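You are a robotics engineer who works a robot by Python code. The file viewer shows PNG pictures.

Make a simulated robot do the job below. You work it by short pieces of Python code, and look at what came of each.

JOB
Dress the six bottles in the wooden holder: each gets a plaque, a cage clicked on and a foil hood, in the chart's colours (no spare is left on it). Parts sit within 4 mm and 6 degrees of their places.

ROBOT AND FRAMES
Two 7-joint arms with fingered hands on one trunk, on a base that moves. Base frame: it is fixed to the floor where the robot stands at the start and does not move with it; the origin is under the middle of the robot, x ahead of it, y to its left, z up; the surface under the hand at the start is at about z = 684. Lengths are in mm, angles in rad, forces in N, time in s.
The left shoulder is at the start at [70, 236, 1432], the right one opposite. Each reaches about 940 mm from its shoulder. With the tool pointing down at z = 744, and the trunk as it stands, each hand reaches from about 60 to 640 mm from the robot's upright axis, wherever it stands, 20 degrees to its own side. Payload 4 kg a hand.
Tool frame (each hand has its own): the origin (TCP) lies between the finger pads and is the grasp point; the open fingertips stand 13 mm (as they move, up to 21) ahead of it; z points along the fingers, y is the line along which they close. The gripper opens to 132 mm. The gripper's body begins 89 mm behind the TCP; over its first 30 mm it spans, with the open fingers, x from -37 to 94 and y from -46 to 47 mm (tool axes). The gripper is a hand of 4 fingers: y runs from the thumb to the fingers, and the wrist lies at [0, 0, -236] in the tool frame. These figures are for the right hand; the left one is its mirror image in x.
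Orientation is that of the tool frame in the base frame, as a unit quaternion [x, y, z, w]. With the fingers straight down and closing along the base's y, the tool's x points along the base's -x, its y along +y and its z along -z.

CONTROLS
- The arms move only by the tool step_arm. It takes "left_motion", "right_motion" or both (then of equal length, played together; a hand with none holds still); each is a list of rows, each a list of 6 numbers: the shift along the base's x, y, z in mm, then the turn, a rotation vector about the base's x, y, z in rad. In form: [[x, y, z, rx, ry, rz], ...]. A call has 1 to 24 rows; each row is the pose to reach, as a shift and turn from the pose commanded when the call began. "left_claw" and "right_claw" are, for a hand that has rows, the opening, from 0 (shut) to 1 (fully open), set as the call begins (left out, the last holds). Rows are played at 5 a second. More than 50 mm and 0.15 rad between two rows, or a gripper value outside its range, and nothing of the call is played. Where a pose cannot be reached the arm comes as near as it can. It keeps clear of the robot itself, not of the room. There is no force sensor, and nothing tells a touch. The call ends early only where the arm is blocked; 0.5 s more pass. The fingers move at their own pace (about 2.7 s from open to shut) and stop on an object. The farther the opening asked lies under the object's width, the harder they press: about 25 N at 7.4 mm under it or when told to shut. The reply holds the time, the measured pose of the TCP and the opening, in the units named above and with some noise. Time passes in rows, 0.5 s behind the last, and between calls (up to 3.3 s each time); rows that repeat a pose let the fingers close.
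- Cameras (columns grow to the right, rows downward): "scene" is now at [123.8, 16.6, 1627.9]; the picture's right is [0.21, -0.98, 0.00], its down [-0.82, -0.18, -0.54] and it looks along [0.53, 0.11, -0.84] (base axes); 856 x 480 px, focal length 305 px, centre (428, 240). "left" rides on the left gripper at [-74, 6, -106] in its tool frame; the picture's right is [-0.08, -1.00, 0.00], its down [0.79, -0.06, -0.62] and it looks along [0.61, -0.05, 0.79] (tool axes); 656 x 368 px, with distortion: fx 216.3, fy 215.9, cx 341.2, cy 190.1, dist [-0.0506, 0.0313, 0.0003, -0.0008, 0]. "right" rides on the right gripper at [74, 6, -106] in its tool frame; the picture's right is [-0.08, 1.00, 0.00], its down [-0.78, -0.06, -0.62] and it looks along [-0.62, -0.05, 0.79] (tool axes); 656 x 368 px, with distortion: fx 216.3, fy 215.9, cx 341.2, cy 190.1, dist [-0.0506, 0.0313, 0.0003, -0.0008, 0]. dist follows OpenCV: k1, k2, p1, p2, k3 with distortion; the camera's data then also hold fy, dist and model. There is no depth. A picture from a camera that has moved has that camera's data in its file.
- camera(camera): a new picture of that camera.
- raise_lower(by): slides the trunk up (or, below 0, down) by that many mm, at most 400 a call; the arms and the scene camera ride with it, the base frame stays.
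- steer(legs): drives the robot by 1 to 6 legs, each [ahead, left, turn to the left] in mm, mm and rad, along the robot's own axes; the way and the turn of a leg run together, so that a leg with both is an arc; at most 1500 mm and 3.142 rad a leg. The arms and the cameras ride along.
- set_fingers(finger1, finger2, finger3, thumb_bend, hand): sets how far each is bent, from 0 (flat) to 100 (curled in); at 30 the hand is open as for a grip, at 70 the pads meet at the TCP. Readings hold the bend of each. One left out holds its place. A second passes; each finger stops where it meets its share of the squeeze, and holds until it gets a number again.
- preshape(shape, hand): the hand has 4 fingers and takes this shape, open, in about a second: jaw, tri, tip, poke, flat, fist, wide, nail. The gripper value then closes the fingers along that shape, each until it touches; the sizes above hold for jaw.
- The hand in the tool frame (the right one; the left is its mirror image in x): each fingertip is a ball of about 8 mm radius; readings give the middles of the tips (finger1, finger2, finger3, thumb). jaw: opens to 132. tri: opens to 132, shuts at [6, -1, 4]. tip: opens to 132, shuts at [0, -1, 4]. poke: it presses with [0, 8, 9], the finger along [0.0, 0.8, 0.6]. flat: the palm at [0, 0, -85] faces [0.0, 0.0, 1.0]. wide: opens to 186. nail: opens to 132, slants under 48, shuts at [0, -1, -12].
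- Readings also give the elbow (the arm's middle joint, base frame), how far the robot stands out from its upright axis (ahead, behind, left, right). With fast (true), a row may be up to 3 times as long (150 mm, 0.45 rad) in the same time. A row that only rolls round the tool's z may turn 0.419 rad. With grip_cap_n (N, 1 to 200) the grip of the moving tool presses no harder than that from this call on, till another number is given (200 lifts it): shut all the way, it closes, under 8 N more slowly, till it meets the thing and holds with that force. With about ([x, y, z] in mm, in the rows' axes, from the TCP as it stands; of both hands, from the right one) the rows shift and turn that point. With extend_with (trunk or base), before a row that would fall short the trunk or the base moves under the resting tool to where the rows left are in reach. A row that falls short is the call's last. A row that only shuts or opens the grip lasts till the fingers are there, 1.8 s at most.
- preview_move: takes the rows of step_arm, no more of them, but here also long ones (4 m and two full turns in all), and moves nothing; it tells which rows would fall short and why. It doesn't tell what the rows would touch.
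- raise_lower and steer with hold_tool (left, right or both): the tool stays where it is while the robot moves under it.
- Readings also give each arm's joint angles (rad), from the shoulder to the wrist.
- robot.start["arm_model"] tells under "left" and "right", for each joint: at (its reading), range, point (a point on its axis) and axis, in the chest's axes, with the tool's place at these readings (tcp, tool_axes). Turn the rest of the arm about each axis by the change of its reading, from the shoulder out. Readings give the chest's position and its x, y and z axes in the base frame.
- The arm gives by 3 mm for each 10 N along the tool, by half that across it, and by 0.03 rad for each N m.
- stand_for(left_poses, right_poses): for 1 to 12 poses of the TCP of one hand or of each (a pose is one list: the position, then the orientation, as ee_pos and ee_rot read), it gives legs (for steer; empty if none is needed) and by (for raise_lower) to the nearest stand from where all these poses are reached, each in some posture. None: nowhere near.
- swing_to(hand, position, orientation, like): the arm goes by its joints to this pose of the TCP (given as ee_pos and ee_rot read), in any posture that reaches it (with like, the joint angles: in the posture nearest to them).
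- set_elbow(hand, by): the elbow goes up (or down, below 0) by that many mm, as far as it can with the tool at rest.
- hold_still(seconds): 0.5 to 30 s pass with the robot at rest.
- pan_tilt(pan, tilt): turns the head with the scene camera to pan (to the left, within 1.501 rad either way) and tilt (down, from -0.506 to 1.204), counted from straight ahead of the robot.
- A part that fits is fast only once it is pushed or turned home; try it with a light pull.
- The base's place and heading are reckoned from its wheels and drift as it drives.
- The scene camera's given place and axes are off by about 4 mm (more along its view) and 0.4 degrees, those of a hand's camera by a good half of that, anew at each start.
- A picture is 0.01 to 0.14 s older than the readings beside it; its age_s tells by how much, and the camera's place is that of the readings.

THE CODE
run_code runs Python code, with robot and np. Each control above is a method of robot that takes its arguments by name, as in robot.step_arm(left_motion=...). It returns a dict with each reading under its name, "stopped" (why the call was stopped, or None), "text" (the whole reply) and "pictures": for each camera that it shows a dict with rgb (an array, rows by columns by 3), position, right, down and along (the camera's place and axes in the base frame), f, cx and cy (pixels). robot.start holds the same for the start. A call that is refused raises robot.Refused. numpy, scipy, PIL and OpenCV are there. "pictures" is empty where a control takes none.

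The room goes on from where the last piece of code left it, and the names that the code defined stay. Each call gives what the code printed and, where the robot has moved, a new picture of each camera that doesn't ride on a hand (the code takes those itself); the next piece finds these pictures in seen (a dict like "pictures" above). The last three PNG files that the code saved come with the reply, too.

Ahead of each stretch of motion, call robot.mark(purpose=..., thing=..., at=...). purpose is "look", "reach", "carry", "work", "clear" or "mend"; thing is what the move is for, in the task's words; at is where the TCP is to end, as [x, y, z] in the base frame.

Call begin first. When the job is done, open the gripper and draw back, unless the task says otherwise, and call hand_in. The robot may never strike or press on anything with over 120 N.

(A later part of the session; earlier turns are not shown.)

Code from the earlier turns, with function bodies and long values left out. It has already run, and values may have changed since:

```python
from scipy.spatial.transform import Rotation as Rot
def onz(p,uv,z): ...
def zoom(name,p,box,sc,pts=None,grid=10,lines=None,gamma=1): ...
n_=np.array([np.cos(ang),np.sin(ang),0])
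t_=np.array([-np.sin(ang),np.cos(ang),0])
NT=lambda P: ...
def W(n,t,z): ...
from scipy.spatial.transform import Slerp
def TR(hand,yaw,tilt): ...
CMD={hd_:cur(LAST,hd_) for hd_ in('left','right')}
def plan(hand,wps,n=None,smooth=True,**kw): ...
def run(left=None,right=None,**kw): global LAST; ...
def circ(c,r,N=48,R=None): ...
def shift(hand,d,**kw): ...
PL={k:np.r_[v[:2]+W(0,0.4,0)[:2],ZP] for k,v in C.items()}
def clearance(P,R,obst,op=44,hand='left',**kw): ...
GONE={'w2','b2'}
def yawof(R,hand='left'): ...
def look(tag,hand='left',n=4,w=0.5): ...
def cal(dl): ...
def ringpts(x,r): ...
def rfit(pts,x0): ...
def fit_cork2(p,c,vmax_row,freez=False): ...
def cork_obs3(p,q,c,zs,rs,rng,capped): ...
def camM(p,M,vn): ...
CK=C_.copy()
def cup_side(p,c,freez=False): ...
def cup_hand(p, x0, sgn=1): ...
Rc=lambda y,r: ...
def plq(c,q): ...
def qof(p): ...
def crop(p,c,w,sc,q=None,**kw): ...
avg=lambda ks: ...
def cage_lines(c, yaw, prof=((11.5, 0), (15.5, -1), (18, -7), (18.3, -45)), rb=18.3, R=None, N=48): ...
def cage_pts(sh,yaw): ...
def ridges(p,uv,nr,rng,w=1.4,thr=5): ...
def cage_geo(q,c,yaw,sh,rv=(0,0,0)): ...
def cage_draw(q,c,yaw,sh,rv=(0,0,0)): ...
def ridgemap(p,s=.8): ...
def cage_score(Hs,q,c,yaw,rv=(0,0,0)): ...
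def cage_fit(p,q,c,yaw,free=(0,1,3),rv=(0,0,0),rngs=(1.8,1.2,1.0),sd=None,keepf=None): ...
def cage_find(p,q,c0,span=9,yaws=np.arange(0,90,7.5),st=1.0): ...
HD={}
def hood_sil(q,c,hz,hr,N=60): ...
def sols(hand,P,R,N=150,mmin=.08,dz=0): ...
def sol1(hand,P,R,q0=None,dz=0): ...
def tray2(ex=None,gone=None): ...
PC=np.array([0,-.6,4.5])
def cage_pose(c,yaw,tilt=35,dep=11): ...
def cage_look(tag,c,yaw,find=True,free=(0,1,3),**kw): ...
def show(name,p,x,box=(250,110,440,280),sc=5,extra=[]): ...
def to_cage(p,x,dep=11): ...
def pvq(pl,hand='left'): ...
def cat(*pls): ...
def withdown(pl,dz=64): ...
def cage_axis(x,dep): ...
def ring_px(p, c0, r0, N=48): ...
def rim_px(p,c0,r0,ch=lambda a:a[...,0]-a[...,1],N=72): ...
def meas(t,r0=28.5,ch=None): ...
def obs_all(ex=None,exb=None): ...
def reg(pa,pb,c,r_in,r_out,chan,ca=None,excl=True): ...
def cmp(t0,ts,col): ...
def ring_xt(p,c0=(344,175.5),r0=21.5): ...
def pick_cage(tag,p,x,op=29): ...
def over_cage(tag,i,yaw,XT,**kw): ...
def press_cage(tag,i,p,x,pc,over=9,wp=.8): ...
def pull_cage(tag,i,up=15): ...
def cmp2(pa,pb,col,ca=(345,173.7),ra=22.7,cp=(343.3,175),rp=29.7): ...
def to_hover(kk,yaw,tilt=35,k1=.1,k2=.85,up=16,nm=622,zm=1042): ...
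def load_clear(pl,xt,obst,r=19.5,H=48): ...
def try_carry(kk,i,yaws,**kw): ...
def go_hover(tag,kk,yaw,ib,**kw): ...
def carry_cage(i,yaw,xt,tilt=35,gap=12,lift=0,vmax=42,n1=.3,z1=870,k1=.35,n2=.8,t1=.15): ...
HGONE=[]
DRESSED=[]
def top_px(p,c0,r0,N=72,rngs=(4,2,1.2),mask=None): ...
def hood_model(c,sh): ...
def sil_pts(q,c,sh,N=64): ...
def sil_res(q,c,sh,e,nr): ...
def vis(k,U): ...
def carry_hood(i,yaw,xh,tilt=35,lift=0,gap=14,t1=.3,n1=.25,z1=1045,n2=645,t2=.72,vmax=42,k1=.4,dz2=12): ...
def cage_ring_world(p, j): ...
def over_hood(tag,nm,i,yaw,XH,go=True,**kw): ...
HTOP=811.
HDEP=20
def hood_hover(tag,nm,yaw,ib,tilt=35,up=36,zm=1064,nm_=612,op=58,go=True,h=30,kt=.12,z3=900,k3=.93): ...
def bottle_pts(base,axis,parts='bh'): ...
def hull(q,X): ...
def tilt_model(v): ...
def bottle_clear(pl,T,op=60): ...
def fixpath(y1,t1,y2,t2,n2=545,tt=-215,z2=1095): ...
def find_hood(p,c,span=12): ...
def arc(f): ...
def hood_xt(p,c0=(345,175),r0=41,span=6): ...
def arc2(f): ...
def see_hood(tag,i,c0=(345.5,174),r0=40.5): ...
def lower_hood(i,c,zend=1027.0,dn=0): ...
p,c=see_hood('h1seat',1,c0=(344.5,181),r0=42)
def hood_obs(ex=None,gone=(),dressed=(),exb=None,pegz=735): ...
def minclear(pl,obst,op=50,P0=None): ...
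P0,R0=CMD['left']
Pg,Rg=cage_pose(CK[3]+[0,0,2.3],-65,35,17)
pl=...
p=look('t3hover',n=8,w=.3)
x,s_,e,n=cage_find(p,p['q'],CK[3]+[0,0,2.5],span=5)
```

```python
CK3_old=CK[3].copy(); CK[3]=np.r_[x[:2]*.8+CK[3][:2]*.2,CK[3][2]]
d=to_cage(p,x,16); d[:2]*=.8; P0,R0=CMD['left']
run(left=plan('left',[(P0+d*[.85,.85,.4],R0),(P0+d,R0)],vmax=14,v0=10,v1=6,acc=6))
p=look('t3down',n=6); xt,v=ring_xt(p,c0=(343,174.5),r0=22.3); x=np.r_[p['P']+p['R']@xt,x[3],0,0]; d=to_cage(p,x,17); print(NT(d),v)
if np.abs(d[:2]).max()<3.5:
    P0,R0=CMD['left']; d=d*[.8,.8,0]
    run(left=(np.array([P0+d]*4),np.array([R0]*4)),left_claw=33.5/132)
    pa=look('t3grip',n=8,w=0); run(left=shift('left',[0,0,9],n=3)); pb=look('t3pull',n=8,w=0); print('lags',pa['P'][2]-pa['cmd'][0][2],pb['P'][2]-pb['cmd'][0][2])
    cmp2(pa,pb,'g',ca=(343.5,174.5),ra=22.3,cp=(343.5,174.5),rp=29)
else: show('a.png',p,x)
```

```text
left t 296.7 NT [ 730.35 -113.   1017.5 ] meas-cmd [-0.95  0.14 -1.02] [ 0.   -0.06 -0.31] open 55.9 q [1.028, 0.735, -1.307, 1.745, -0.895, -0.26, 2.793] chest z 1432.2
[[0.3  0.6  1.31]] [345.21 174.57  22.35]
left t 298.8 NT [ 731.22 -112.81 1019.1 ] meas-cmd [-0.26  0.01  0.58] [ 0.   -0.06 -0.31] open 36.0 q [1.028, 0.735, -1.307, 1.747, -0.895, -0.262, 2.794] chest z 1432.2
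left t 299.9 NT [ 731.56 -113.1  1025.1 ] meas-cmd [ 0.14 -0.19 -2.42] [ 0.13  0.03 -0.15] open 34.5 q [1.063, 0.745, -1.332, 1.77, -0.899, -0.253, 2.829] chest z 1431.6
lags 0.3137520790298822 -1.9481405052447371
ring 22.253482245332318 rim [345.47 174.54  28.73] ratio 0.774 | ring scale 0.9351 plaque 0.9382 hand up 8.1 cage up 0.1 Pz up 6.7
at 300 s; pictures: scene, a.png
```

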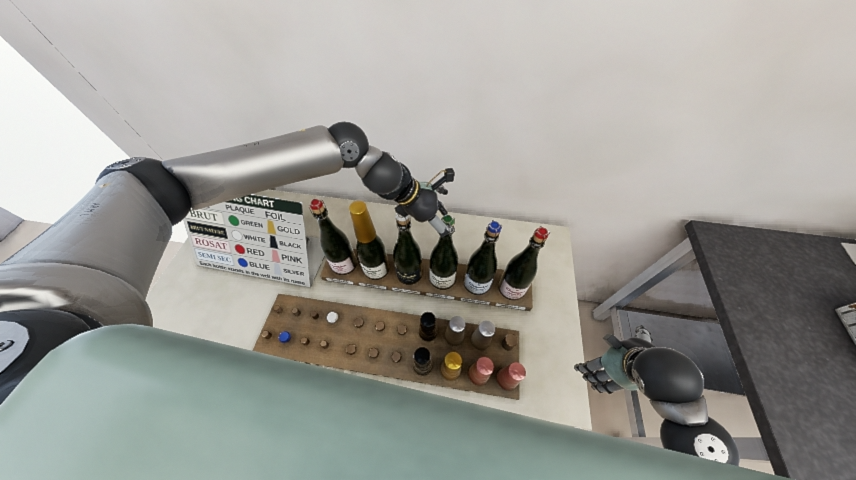

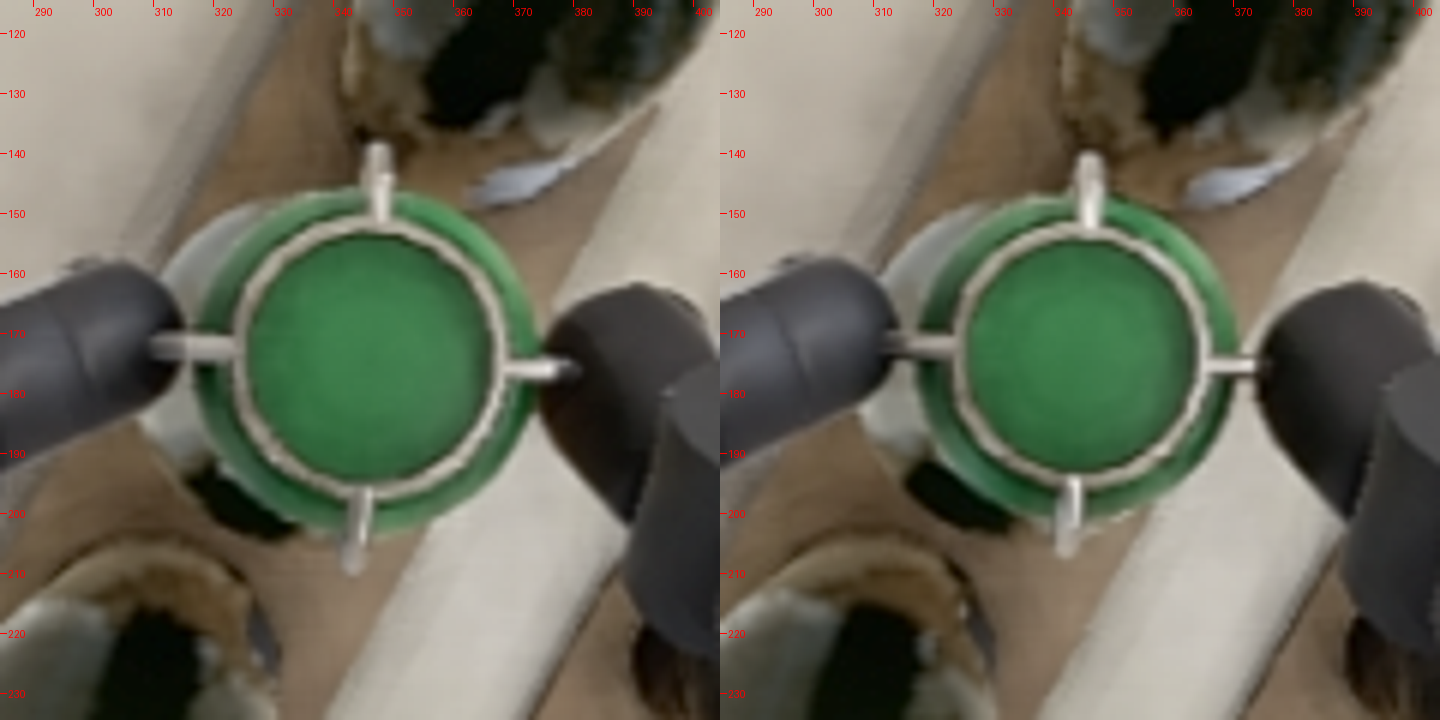

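```python
HD['pink2']=W(454.9,-334.7,811)
def hood_hover(tag,nm,yaw,ib,tilt=35,zm=1098,nm_=596,op=58,go=True,h=32,kt=.25,z3=930,k3=.93,ym=None,tm=35,mmin=16):
    P0,R0=CMD['left']; y0=yawof(R0); Pg,Rg=cage_pose(np.r_[HD[nm][:2],HTOP],yaw,tilt,HDEP); a=NT(P0)[0]; e=NT(Pg)[0]; f=lambda u,v,k:u+(v-u)*k
    ym=min(yaw,-92) if ym is None else ym
    wps=[(np.r_[P0[:2],1062],R0),(W(a[0]-28,f(a[1],e[1],kt*.15),zm),TR('left',f(y0,ym,.25),f(tilt,tm,.2))),(W(nm_,f(a[1],e[1],kt),zm-6),TR('left',ym,tm)),(W(f(e[0],nm_,.08),f(a[1],e[1],k3),z3),TR('left',f(ym,yaw,.8),f(tm,tilt,.8))),(Pg+[0,0,h],Rg)]
    pl=plan('left',wps,vmax=46,v0=5,v1=7,acc=10)
    mc=minclear(pl,hood_obs(nm,HGONE,DRESSED,ib),op); k=int(np.argmax(pl[0][:,2]>1072)); m2=minclear((pl[0][k:-3],pl[1][k:-3]),hood_obs(None,HGONE,DRESSED),op); cg=clearance(Pg,Rg,hood_obs(nm,HGONE,DRESSED),op=op,spare=(100,88,78)); r_=pvq(withdown(pl,h)); print(mc,m2,cg,len(pl[0]),r_,(NT(pl[0][:7])-a).round().tolist())
    if not go or r_!='ok' or mc[0]<mmin-4 or m2[0]<mmin or cg[0]<5: return None
    robot.mark(purpose='reach',thing=nm.rstrip('FN12')+' foil hood',at=[float(v) for v in Pg])
    if not run(left=pl,left_claw=op/132): return None
    p=look(tag+'hover',n=6); X,v=find_hood(p,np.r_[HD[nm][:2],804.5],8); p['hc']=onz(p['q'],v[:2],804.5)[0]
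    zoom('a.png',p,(230,80,460,290),4,gamma=.75,lines=[v[:2]+circ([0,0,0],v[2])[:,:2]]); return p
p=hood_hover('h5','pink2',-90,3,go=False)
p=hood_hover('h5','pink2',-90,3,go=False,ym=-100,tm=40)
```

```text
(19.8, 'silver2', 16.0) (34.3, 'n3', 0.0) (np.float64(10.287612114362169), 'silver2') 17 ok [[0.0, -0.0, 7.0], [0.0, -0.0, 24.0], [-5.0, -1.0, 49.0], [-30.0, -9.0, 70.0], [-69.0, -22.0, 69.0], [-110.0, -40.0, 67.0], [-146.0, -63.0, 62.0]]
(19.8, 'silver2', 17.0) (32.9, 'n3', 0.0) (np.float64(10.287612114362169), 'silver2') 18 ok [[0.0, -0.0, 7.0], [0.0, -0.0, 24.0], [-4.0, -1.0, 48.0], [-26.0, -8.0, 70.0], [-55.0, -17.0, 70.0], [-88.0, -30.0, 68.0], [-120.0, -45.0, 66.0]]
at 300 s; pictures: scene
```

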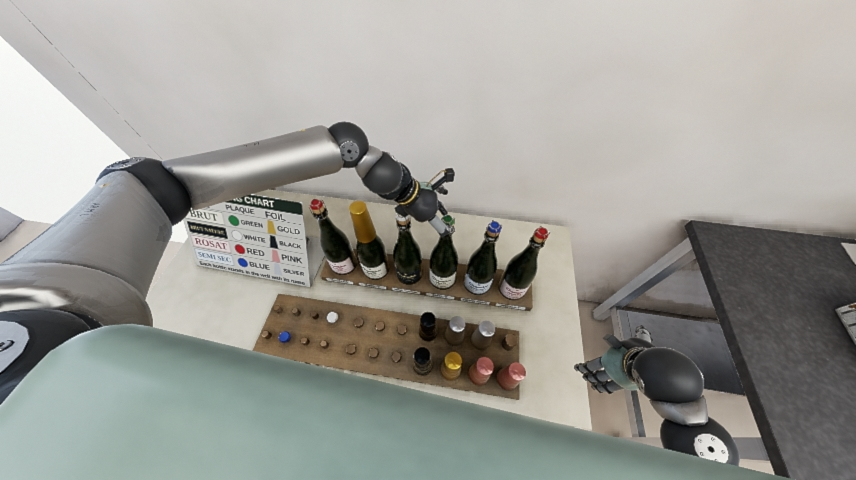

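```python
p=hood_hover('h4','silver2',-94,3,nm_=592,z3=935)
```

```text
(19.8, 'b4', 11.2) (20.0, 'b4', 9.3) (np.float64(17.53858037704546), 'pink1') 16 ok [[0.0, -0.0, 7.0], [0.0, -0.0, 23.0], [-4.0, -1.0, 48.0], [-27.0, -5.0, 70.0], [-65.0, -11.0, 70.0], [-108.0, -19.0, 68.0], [-139.0, -33.0, 65.0]]
left t 303.6 NT [ 549.67 -250.89  827.1 ] meas-cmd [-2.78 -1.67  0.41] [ 0.03  0.09 -0.13] open 57.8 q [0.77, 0.387, -1.59, 1.477, -0.621, -0.253, 2.253] chest z 1431.4
hood px [337.08 172.69  31.76] 0.11265231024846756 67 expected [338.87 175.67] 31.755550376581446 [[ 553.21 -254.55  804.49]] [[ 552.  -252.5  804.5]]
at 304 s; pictures: scene, a.png
```

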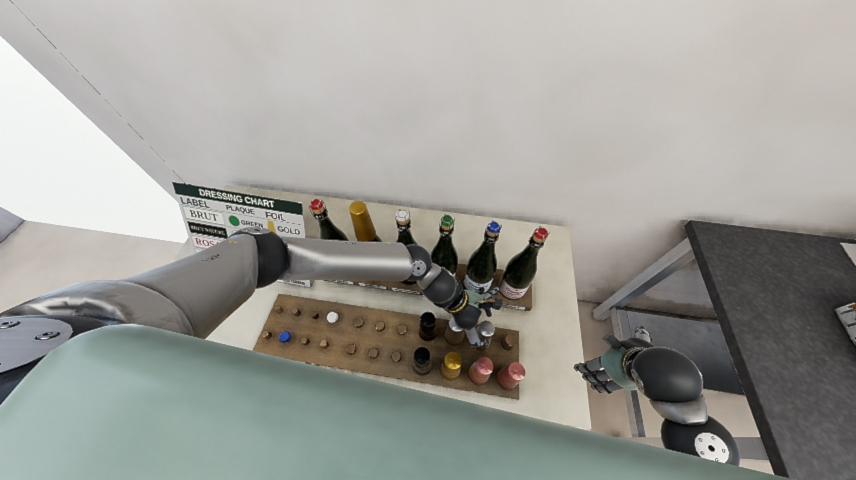

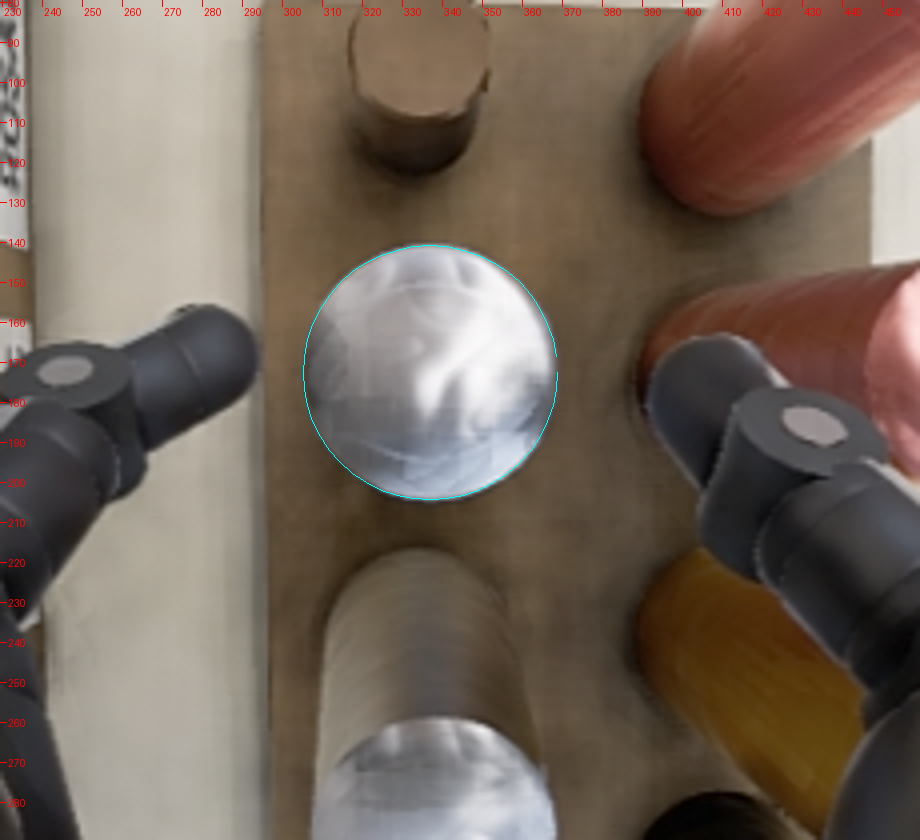

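```python
def pick_hood(tag,p,dep=14,op=38.5):
    d=p['hc']-[0,0,dep]-(p['P']+p['R']@PC); d[:2]*=.75; P0,R0=CMD['left']
    run(left=plan('left',[(P0+d*[.85,.85,.35],R0),(P0+d,R0)],vmax=14,v0=10,v1=6,acc=6))
    p=look(tag+'down',n=6); xt,v,e=hood_xt(p,r0=40.5); d=p['P']+p['R']@xt-[0,0,dep]-(p['P']+p['R']@PC); print('left over',NT(d)[0],v,e)
    if np.abs(d).max()>4.5: zoom('a.png',p,(230,80,460,290),4,gamma=.75,lines=[v[:2]+circ([0,0,0],v[2])[:,:2]]); return None,None
    d=d*[.8,.8,.3]; P0,R0=CMD['left']
    run(left=(np.array([P0+d]*4),np.array([R0]*4)),left_claw=op/132,grip_cap_n=200)
    p=look(tag+'grip',n=6); xt,v,e=hood_xt(p,r0=40.7); print('in hand',xt,v,e,NT(p['R']@(xt-PC))[0]); p['hv']=v
    zoom('a.png',p,(230,80,460,290),4,gamma=.75,lines=[v[:2]+circ([0,0,0],v[2])[:,:2]]); return p,xt
def over_hood(tag,nm,i,yaw,XH,go=True,c0=(345.5,174),r0=40.6,**kw):
    pl=carry_hood(i,yaw,XH,**kw); o=hood_obs(nm,HGONE,DRESSED); o.pop('board'); r_=pvq(withdown(pl,134)); o2={k:v for k,v in o.items() if k!='n%d'%i}
    lc=load_clear(pl,XH,o2,r=27.5,H=115.5); l2=load_clear(pl,XH,{'own':o['n%d'%i]},r=27.5,H=115.5); mc=minclear(pl,o,op=43); print(len(pl[0]),r_,'hood',lc,l2,'hand',mc)
    if not go or r_!='ok' or lc[0]<16 or l2[0]<12 or mc[0]<9: return None,None
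    robot.mark(purpose='carry',thing=nm.rstrip('FN12')+' foil hood',at=[float(v) for v in pl[0][-1]-[0,0,130]])
    if not run(left=pl): return None,None
    return see_hood(tag+'over',i,c0,r0)
def carry_hood(i,yaw,xh,tilt=35,lift=75,gap=16,t1=.3,n1=.2,z1=1030,n2=632,t2=.75,vmax=42,k1=.4,dz2=8):
    P0,R0=CMD['left']; y0=yawof(R0); R=TR('left',yaw,tilt)
    Ph=np.r_[CK[i][:2],1031.5+gap+115.5]-R@xh; a=NT(P0)[0]; e=NT(Ph)[0]; f=lambda u,v,k:u+(v-u)*k
    wps=[(P0+[0,0,lift*.5],R0),(P0+[0,0,lift],R0)]
    wps+=[(W(f(a[0],640,n1),f(a[1],e[1],t1),z1),TR('left',f(y0,yaw,k1),tilt)),(W(n2,f(a[1],e[1],t2),e[2]-dz2),TR('left',f(y0,yaw,.85),tilt)),
          (W(e[0]-38,f(a[1],e[1],.95),e[2]+8),TR('left',f(y0,yaw,.98),tilt)),(Ph,R)]
    return plan('left',wps,vmax=vmax,wmax=.11,v0=8,v1=6,acc=8)
p,XH=pick_hood('h4',p)
if p: over_hood('h4','silver2',4,-98,XH,go=False)
```

```text
left t 305.5 NT [ 552.9  -251.21  793.8 ] meas-cmd [-2.45 -0.92  0.09] [ 0.05  0.12 -0.06] open 57.8 q [0.733, 0.342, -1.6, 1.346, -0.576, -0.201, 2.182] chest z 1431.4
left over [ 0.3  -0.86  1.39] [345.36 172.27  41.27] 0.0771194921252203
left t 307.6 NT [ 553.55 -251.89  793.7 ] meas-cmd [-2.06 -0.81 -0.42] [ 0.05  0.12 -0.06] open 42.6 q [0.735, 0.339, -1.599, 1.342, -0.578, -0.199, 2.182] chest z 1431.4
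in hand [-9.41 -0.8  -8.15] [346.33 172.99  41.39] 0.05965046916502814 [-0.18 -0.46 15.77]
16 ok hood (np.float64(29.0), 'silver1', np.float64(5.3)) (np.float64(14.8), 'own', np.float64(16.0)) hand (17.8, 'b4', 3.8)
at 308 s; pictures: scene, a.png
```

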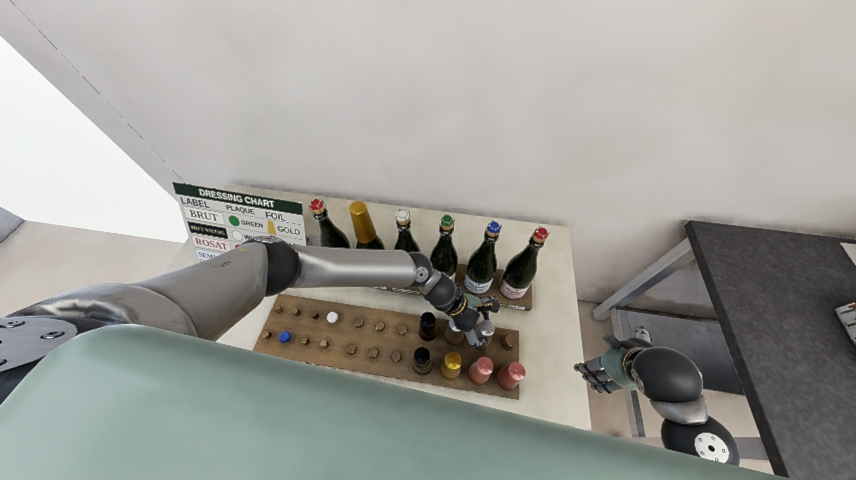

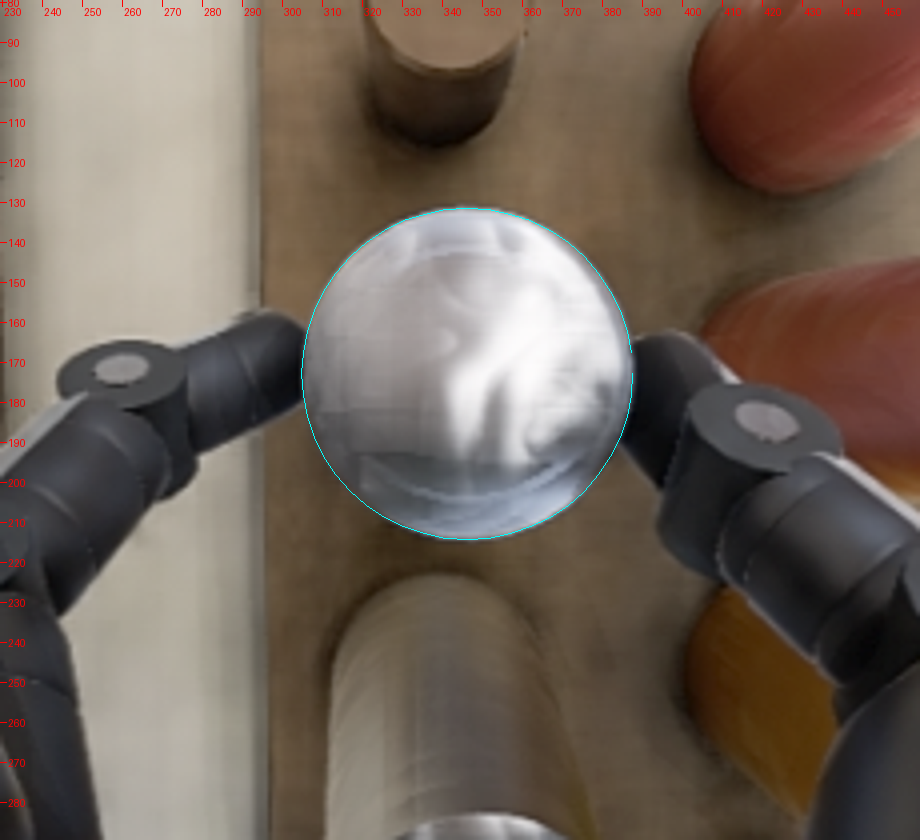

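```python
p,c=over_hood('h4','silver2',4,-98,XH,c0=(346,173),r0=41.3,n1=.12)
HGONE.append('silver2')
```

```text
16 ok hood (np.float64(28.9), 'silver1', np.float64(5.3)) (np.float64(14.8), 'own', np.float64(16.0)) hand (18.2, 'b4', 3.8)
left t 311.3 NT [ 727.76 -225.18 1149.9 ] meas-cmd [-1.63 -0.12 -1.02] [-0.1  -0.03 -0.02] open 42.6 q [1.382, 0.4, -1.316, 1.445, -1.232, 0.166, 2.517] chest z 1429.5
in hand [-9.36 -0.65 -7.87] [346.04 172.75  41.3 ] shoulder [[ 726.71 -228.02 1162.66]] cork [[ 728.16 -228.36 1027.73]] lag z -0.1
at 311 s; pictures: scene, a.png, b.png
```

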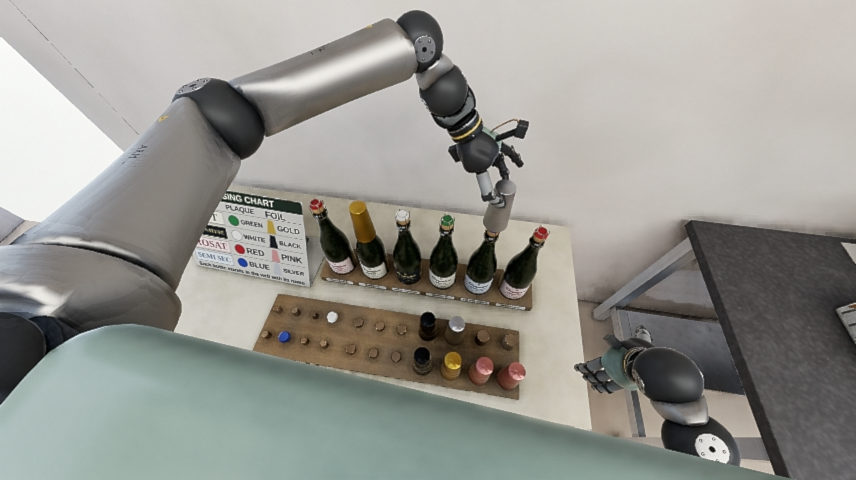

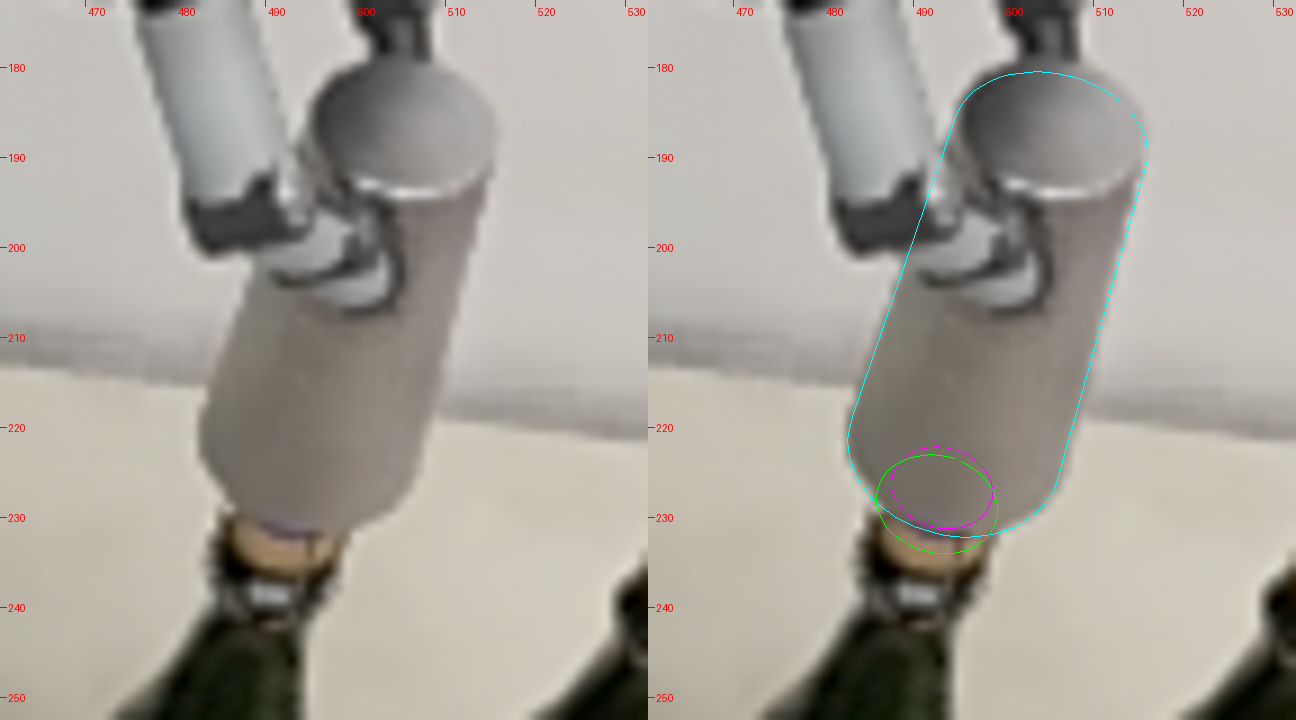

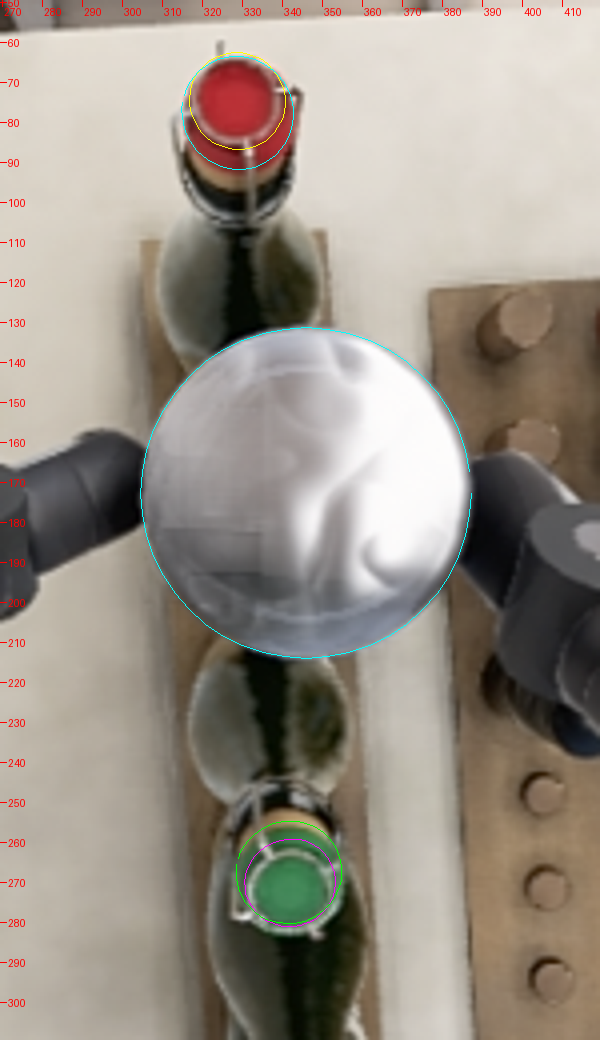

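```python
lower_hood(4,c,1027)
p,c=see_hood('h4seat',4,c0=(346,173),r0=41.4)
```

```text
shift [[   1.45   -0.34 -135.66]]
left t 313.8 NT [ 729.33 -227.13 1018.1 ] meas-cmd [-1.12 -1.66  2.84] [-0.09 -0.24 -0.13] open 42.6 q [1.204, 0.354, -1.431, 1.283, -1.042, 0.11, 2.323] chest z 1431.8
in hand [-9.63 -0.65 -8.02] [346.09 172.48  41.4 ] shoulder [[ 727.97 -230.04 1029.89]] cork [[ 728.16 -228.36 1027.73]] lag z 2.5
at 314 s; pictures: scene, a.png, b.png
```

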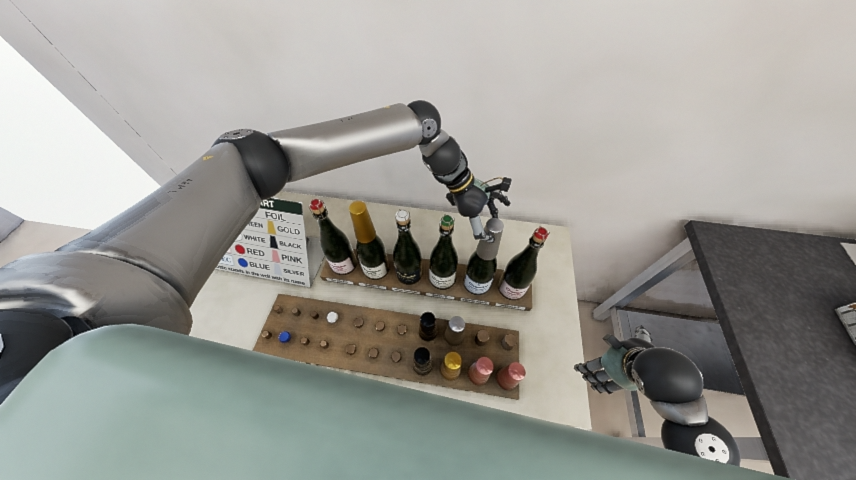

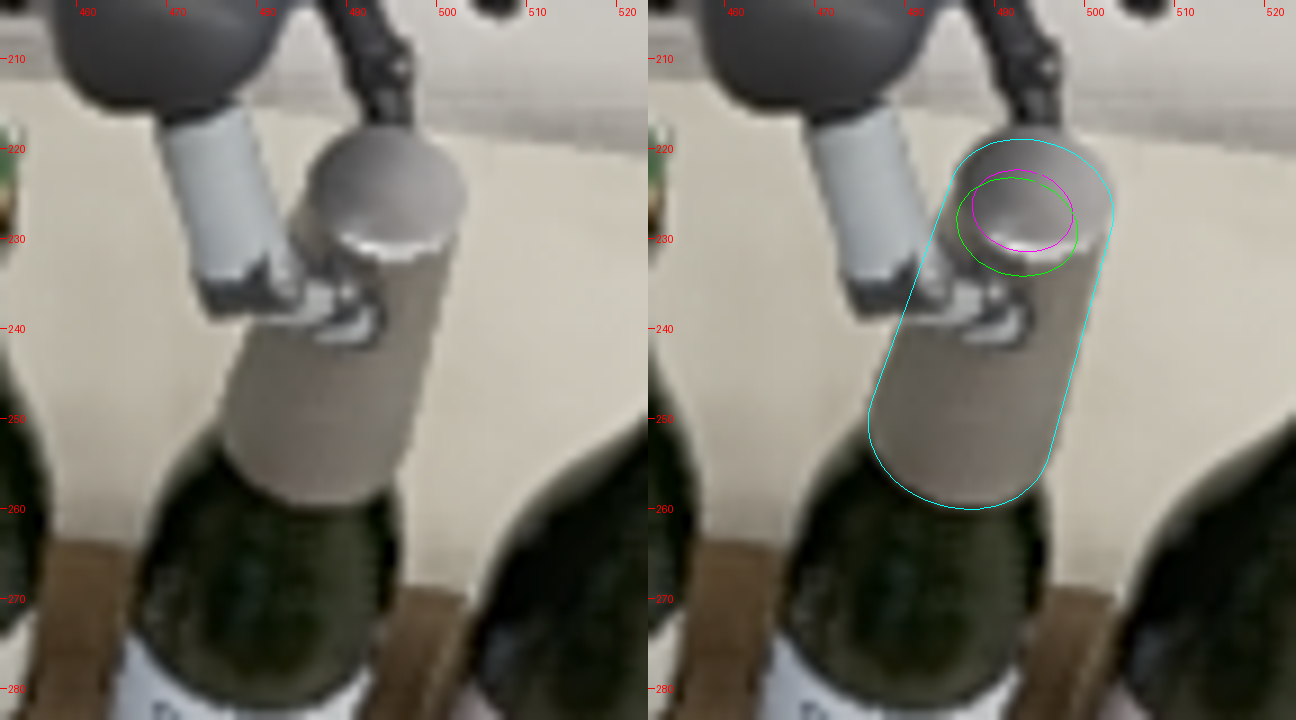

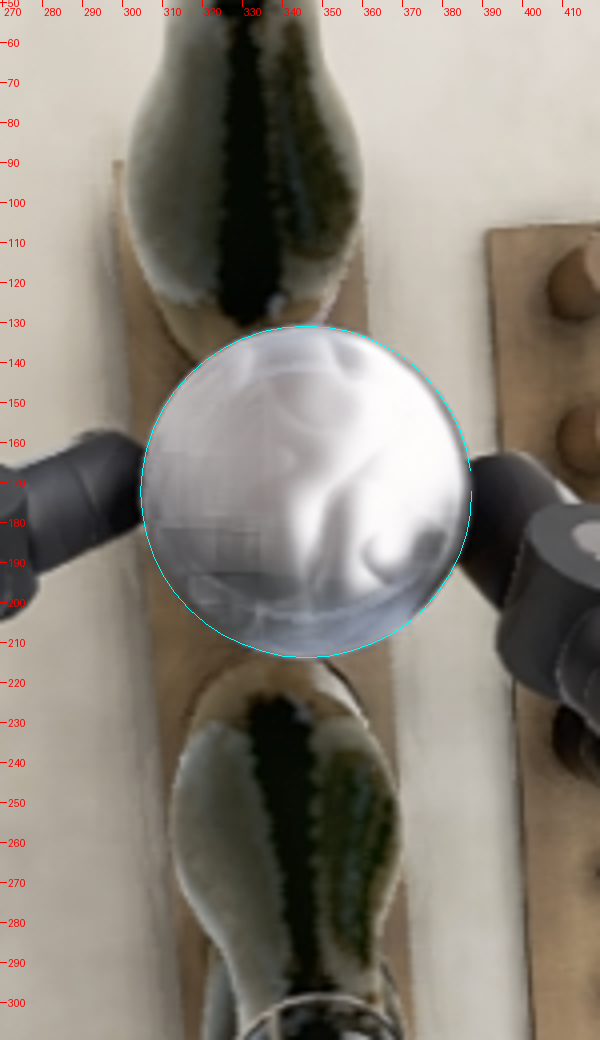

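```python
DRESSED.append(4)
p=hood_hover('h5','pink2',-94,4,zm=1104,ym=-98,z3=945)
```

```text
(48.4, 'n3', 0.0) (29.6, 'n4', 1.8) (np.float64(25.593519851236397), 'pink1') 16 ok [[0.0, -0.0, 8.0], [0.0, -0.0, 25.0], [-1.0, -0.0, 53.0], [-19.0, -3.0, 85.0], [-63.0, -10.0, 88.0], [-108.0, -19.0, 85.0], [-151.0, -33.0, 79.0]]
left t 317.6 NT [ 454.23 -334.28  826.4 ] meas-cmd [-0.87 -2.4  -0.29] [-0.12 -0.02 -0.44] open 57.4 q [0.717, 0.218, -1.723, 1.529, -0.504, -0.456, 2.353] chest z 1432.2
hood px [337.39 177.77  31.86] 0.10783367957895251 60 expected [340.08 176.5 ] 31.791923374830258 [[ 456.76 -333.85  804.76]] [[ 454.9 -334.7  804.5]]
at 318 s; pictures: scene, a.png
```

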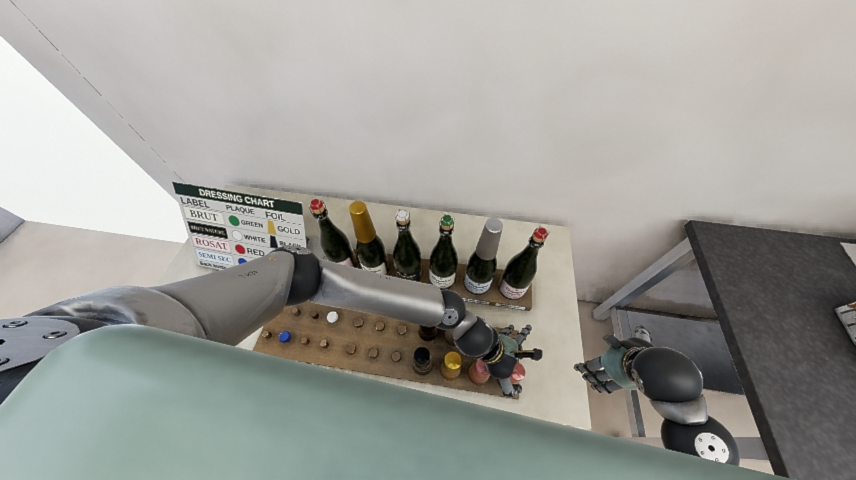

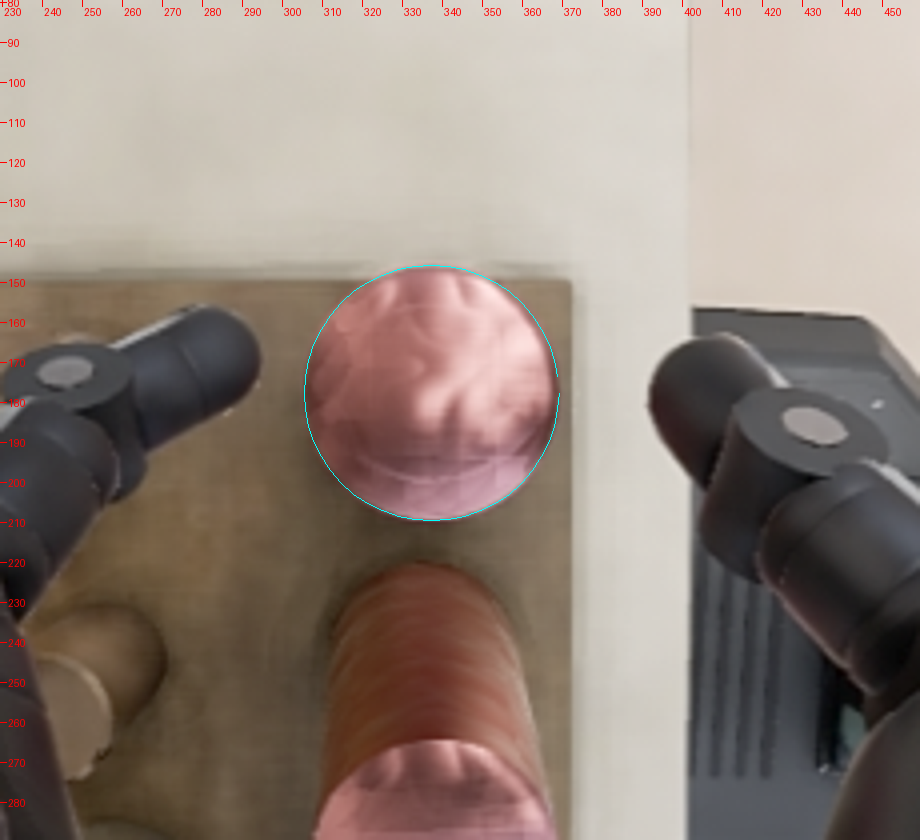

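```python
p,XH=pick_hood('h5',p)
if p:
    for kw in(dict(n1=.35,z1=1010),dict(n1=.45,z1=1010),dict(n1=.55,z1=1010)): over_hood('h5','pink2',5,-99,XH,go=False,**kw)
```

```text
left t 318.8 NT [ 457.26 -332.16  792.7 ] meas-cmd [-0.6  -1.82 -1.21] [-0.01 -0.06 -0.35] open 57.4 q [0.681, 0.195, -1.735, 1.414, -0.452, -0.391, 2.281] chest z 1432.2
left over [-1.97 -1.66  1.4 ] [349.61 170.67  41.2 ] 0.13270884837861985
left t 320.1 NT [ 455.96 -333.17  794.5 ] meas-cmd [-0.4  -1.44  0.17] [ 0.06  0.02 -0.37] open 42.7 q [0.679, 0.195, -1.735, 1.419, -0.452, -0.398, 2.281] chest z 1432.2
in hand [-8.19 -0.8  -7.94] [346.12 174.69  41.08] 0.08926591640963721 [-0.14  0.43 14.89]
17 ok hood (np.float64(28.5), 'pink1', np.float64(0.0)) (np.float64(14.8), 'own', np.float64(17.0)) hand (31.6, 'pink1', 0.0)
17 ok hood (np.float64(28.5), 'pink1', np.float64(0.0)) (np.float64(14.8), 'own', np.float64(17.0)) hand (31.6, 'pink1', 0.0)
17 ok hood (np.float64(28.5), 'pink1', np.float64(0.0)) (np.float64(14.8), 'own', np.float64(17.0)) hand (26.7, 'n5', 8.6)
at 320 s; pictures: scene, a.png
```

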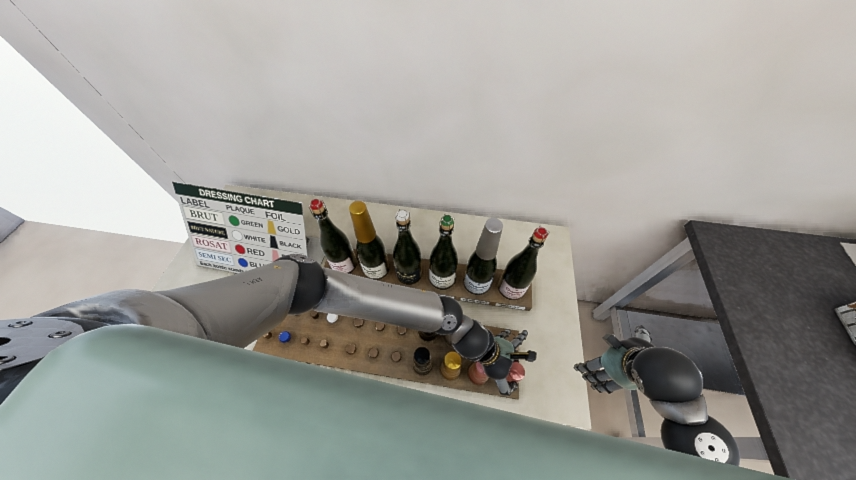

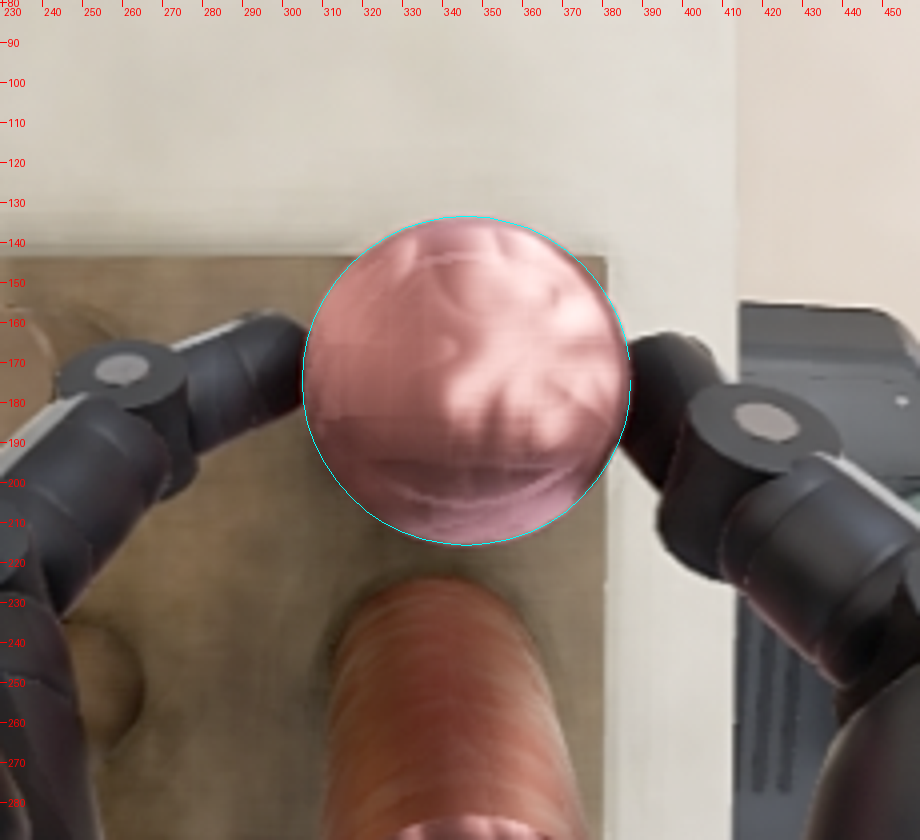

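```python
p,c=over_hood('h5','pink2',5,-99,XH,c0=(346,174.7),r0=41.1,n1=.4,z1=1010); HGONE.append('pink2')
print(c)
```

```text
17 ok hood (np.float64(28.5), 'pink1', np.float64(0.0)) (np.float64(14.8), 'own', np.float64(17.0)) hand (31.6, 'pink1', 0.0)
left t 324.2 NT [ 729.48 -339.5  1149.8 ] meas-cmd [ 0.35 -0.4  -2.  ] [ 0.15  0.05 -0.15] open 42.2 q [1.401, 0.075, -1.319, 1.134, -1.229, 0.113, 2.485] chest z 1432.5
in hand [-8.03 -0.3  -7.21] [345.12 174.09  40.85] shoulder [[ 728.34 -342.03 1161.41]] cork [[ 728.12 -341.03 1027.73]] lag z -0.9
[ 790.52 -150.14 1161.41]
at 324 s; pictures: scene, a.png, b.png
```

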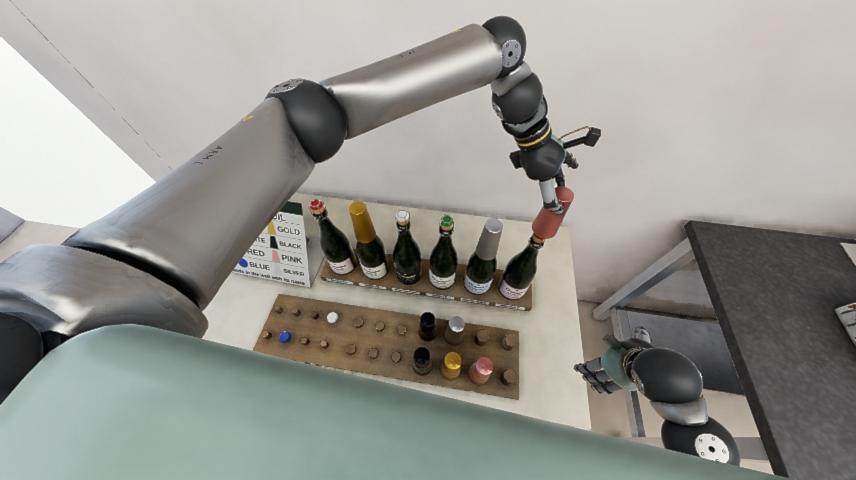

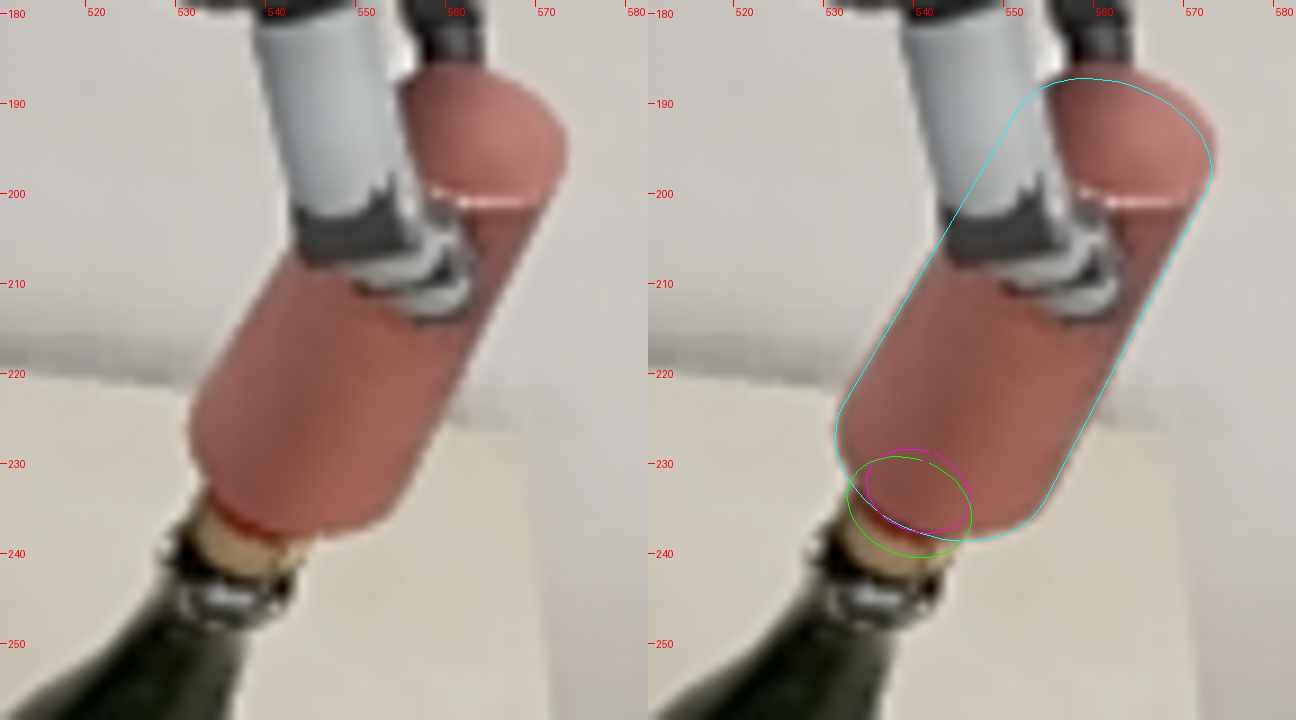

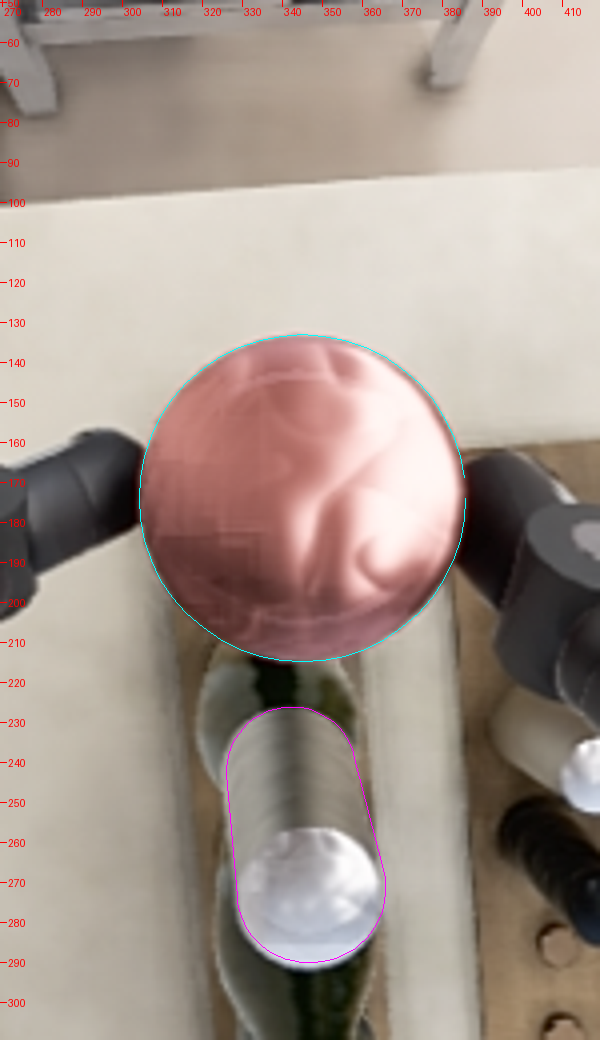

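```python
lower_hood(5,c,1027); p,c=see_hood('h5seat',5,c0=(346,174),r0=41.2)
```

```text
shift [[  -0.22    1.   -134.41]]
left t 326.5 NT [ 728.06 -338.21 1018.8 ] meas-cmd [-0.89 -0.41  1.41] [ 0.24 -0.07 -0.27] open 42.3 q [1.234, 0.04, -1.449, 0.984, -1.04, 0.101, 2.318] chest z 1429.9
in hand [-8.16 -0.14 -7.64] [344.86 174.32  41.  ] shoulder [[ 727.81 -340.84 1029.15]] cork [[ 728.12 -341.03 1027.73]] lag z 0.8
at 327 s; pictures: scene, a.png, b.png
```

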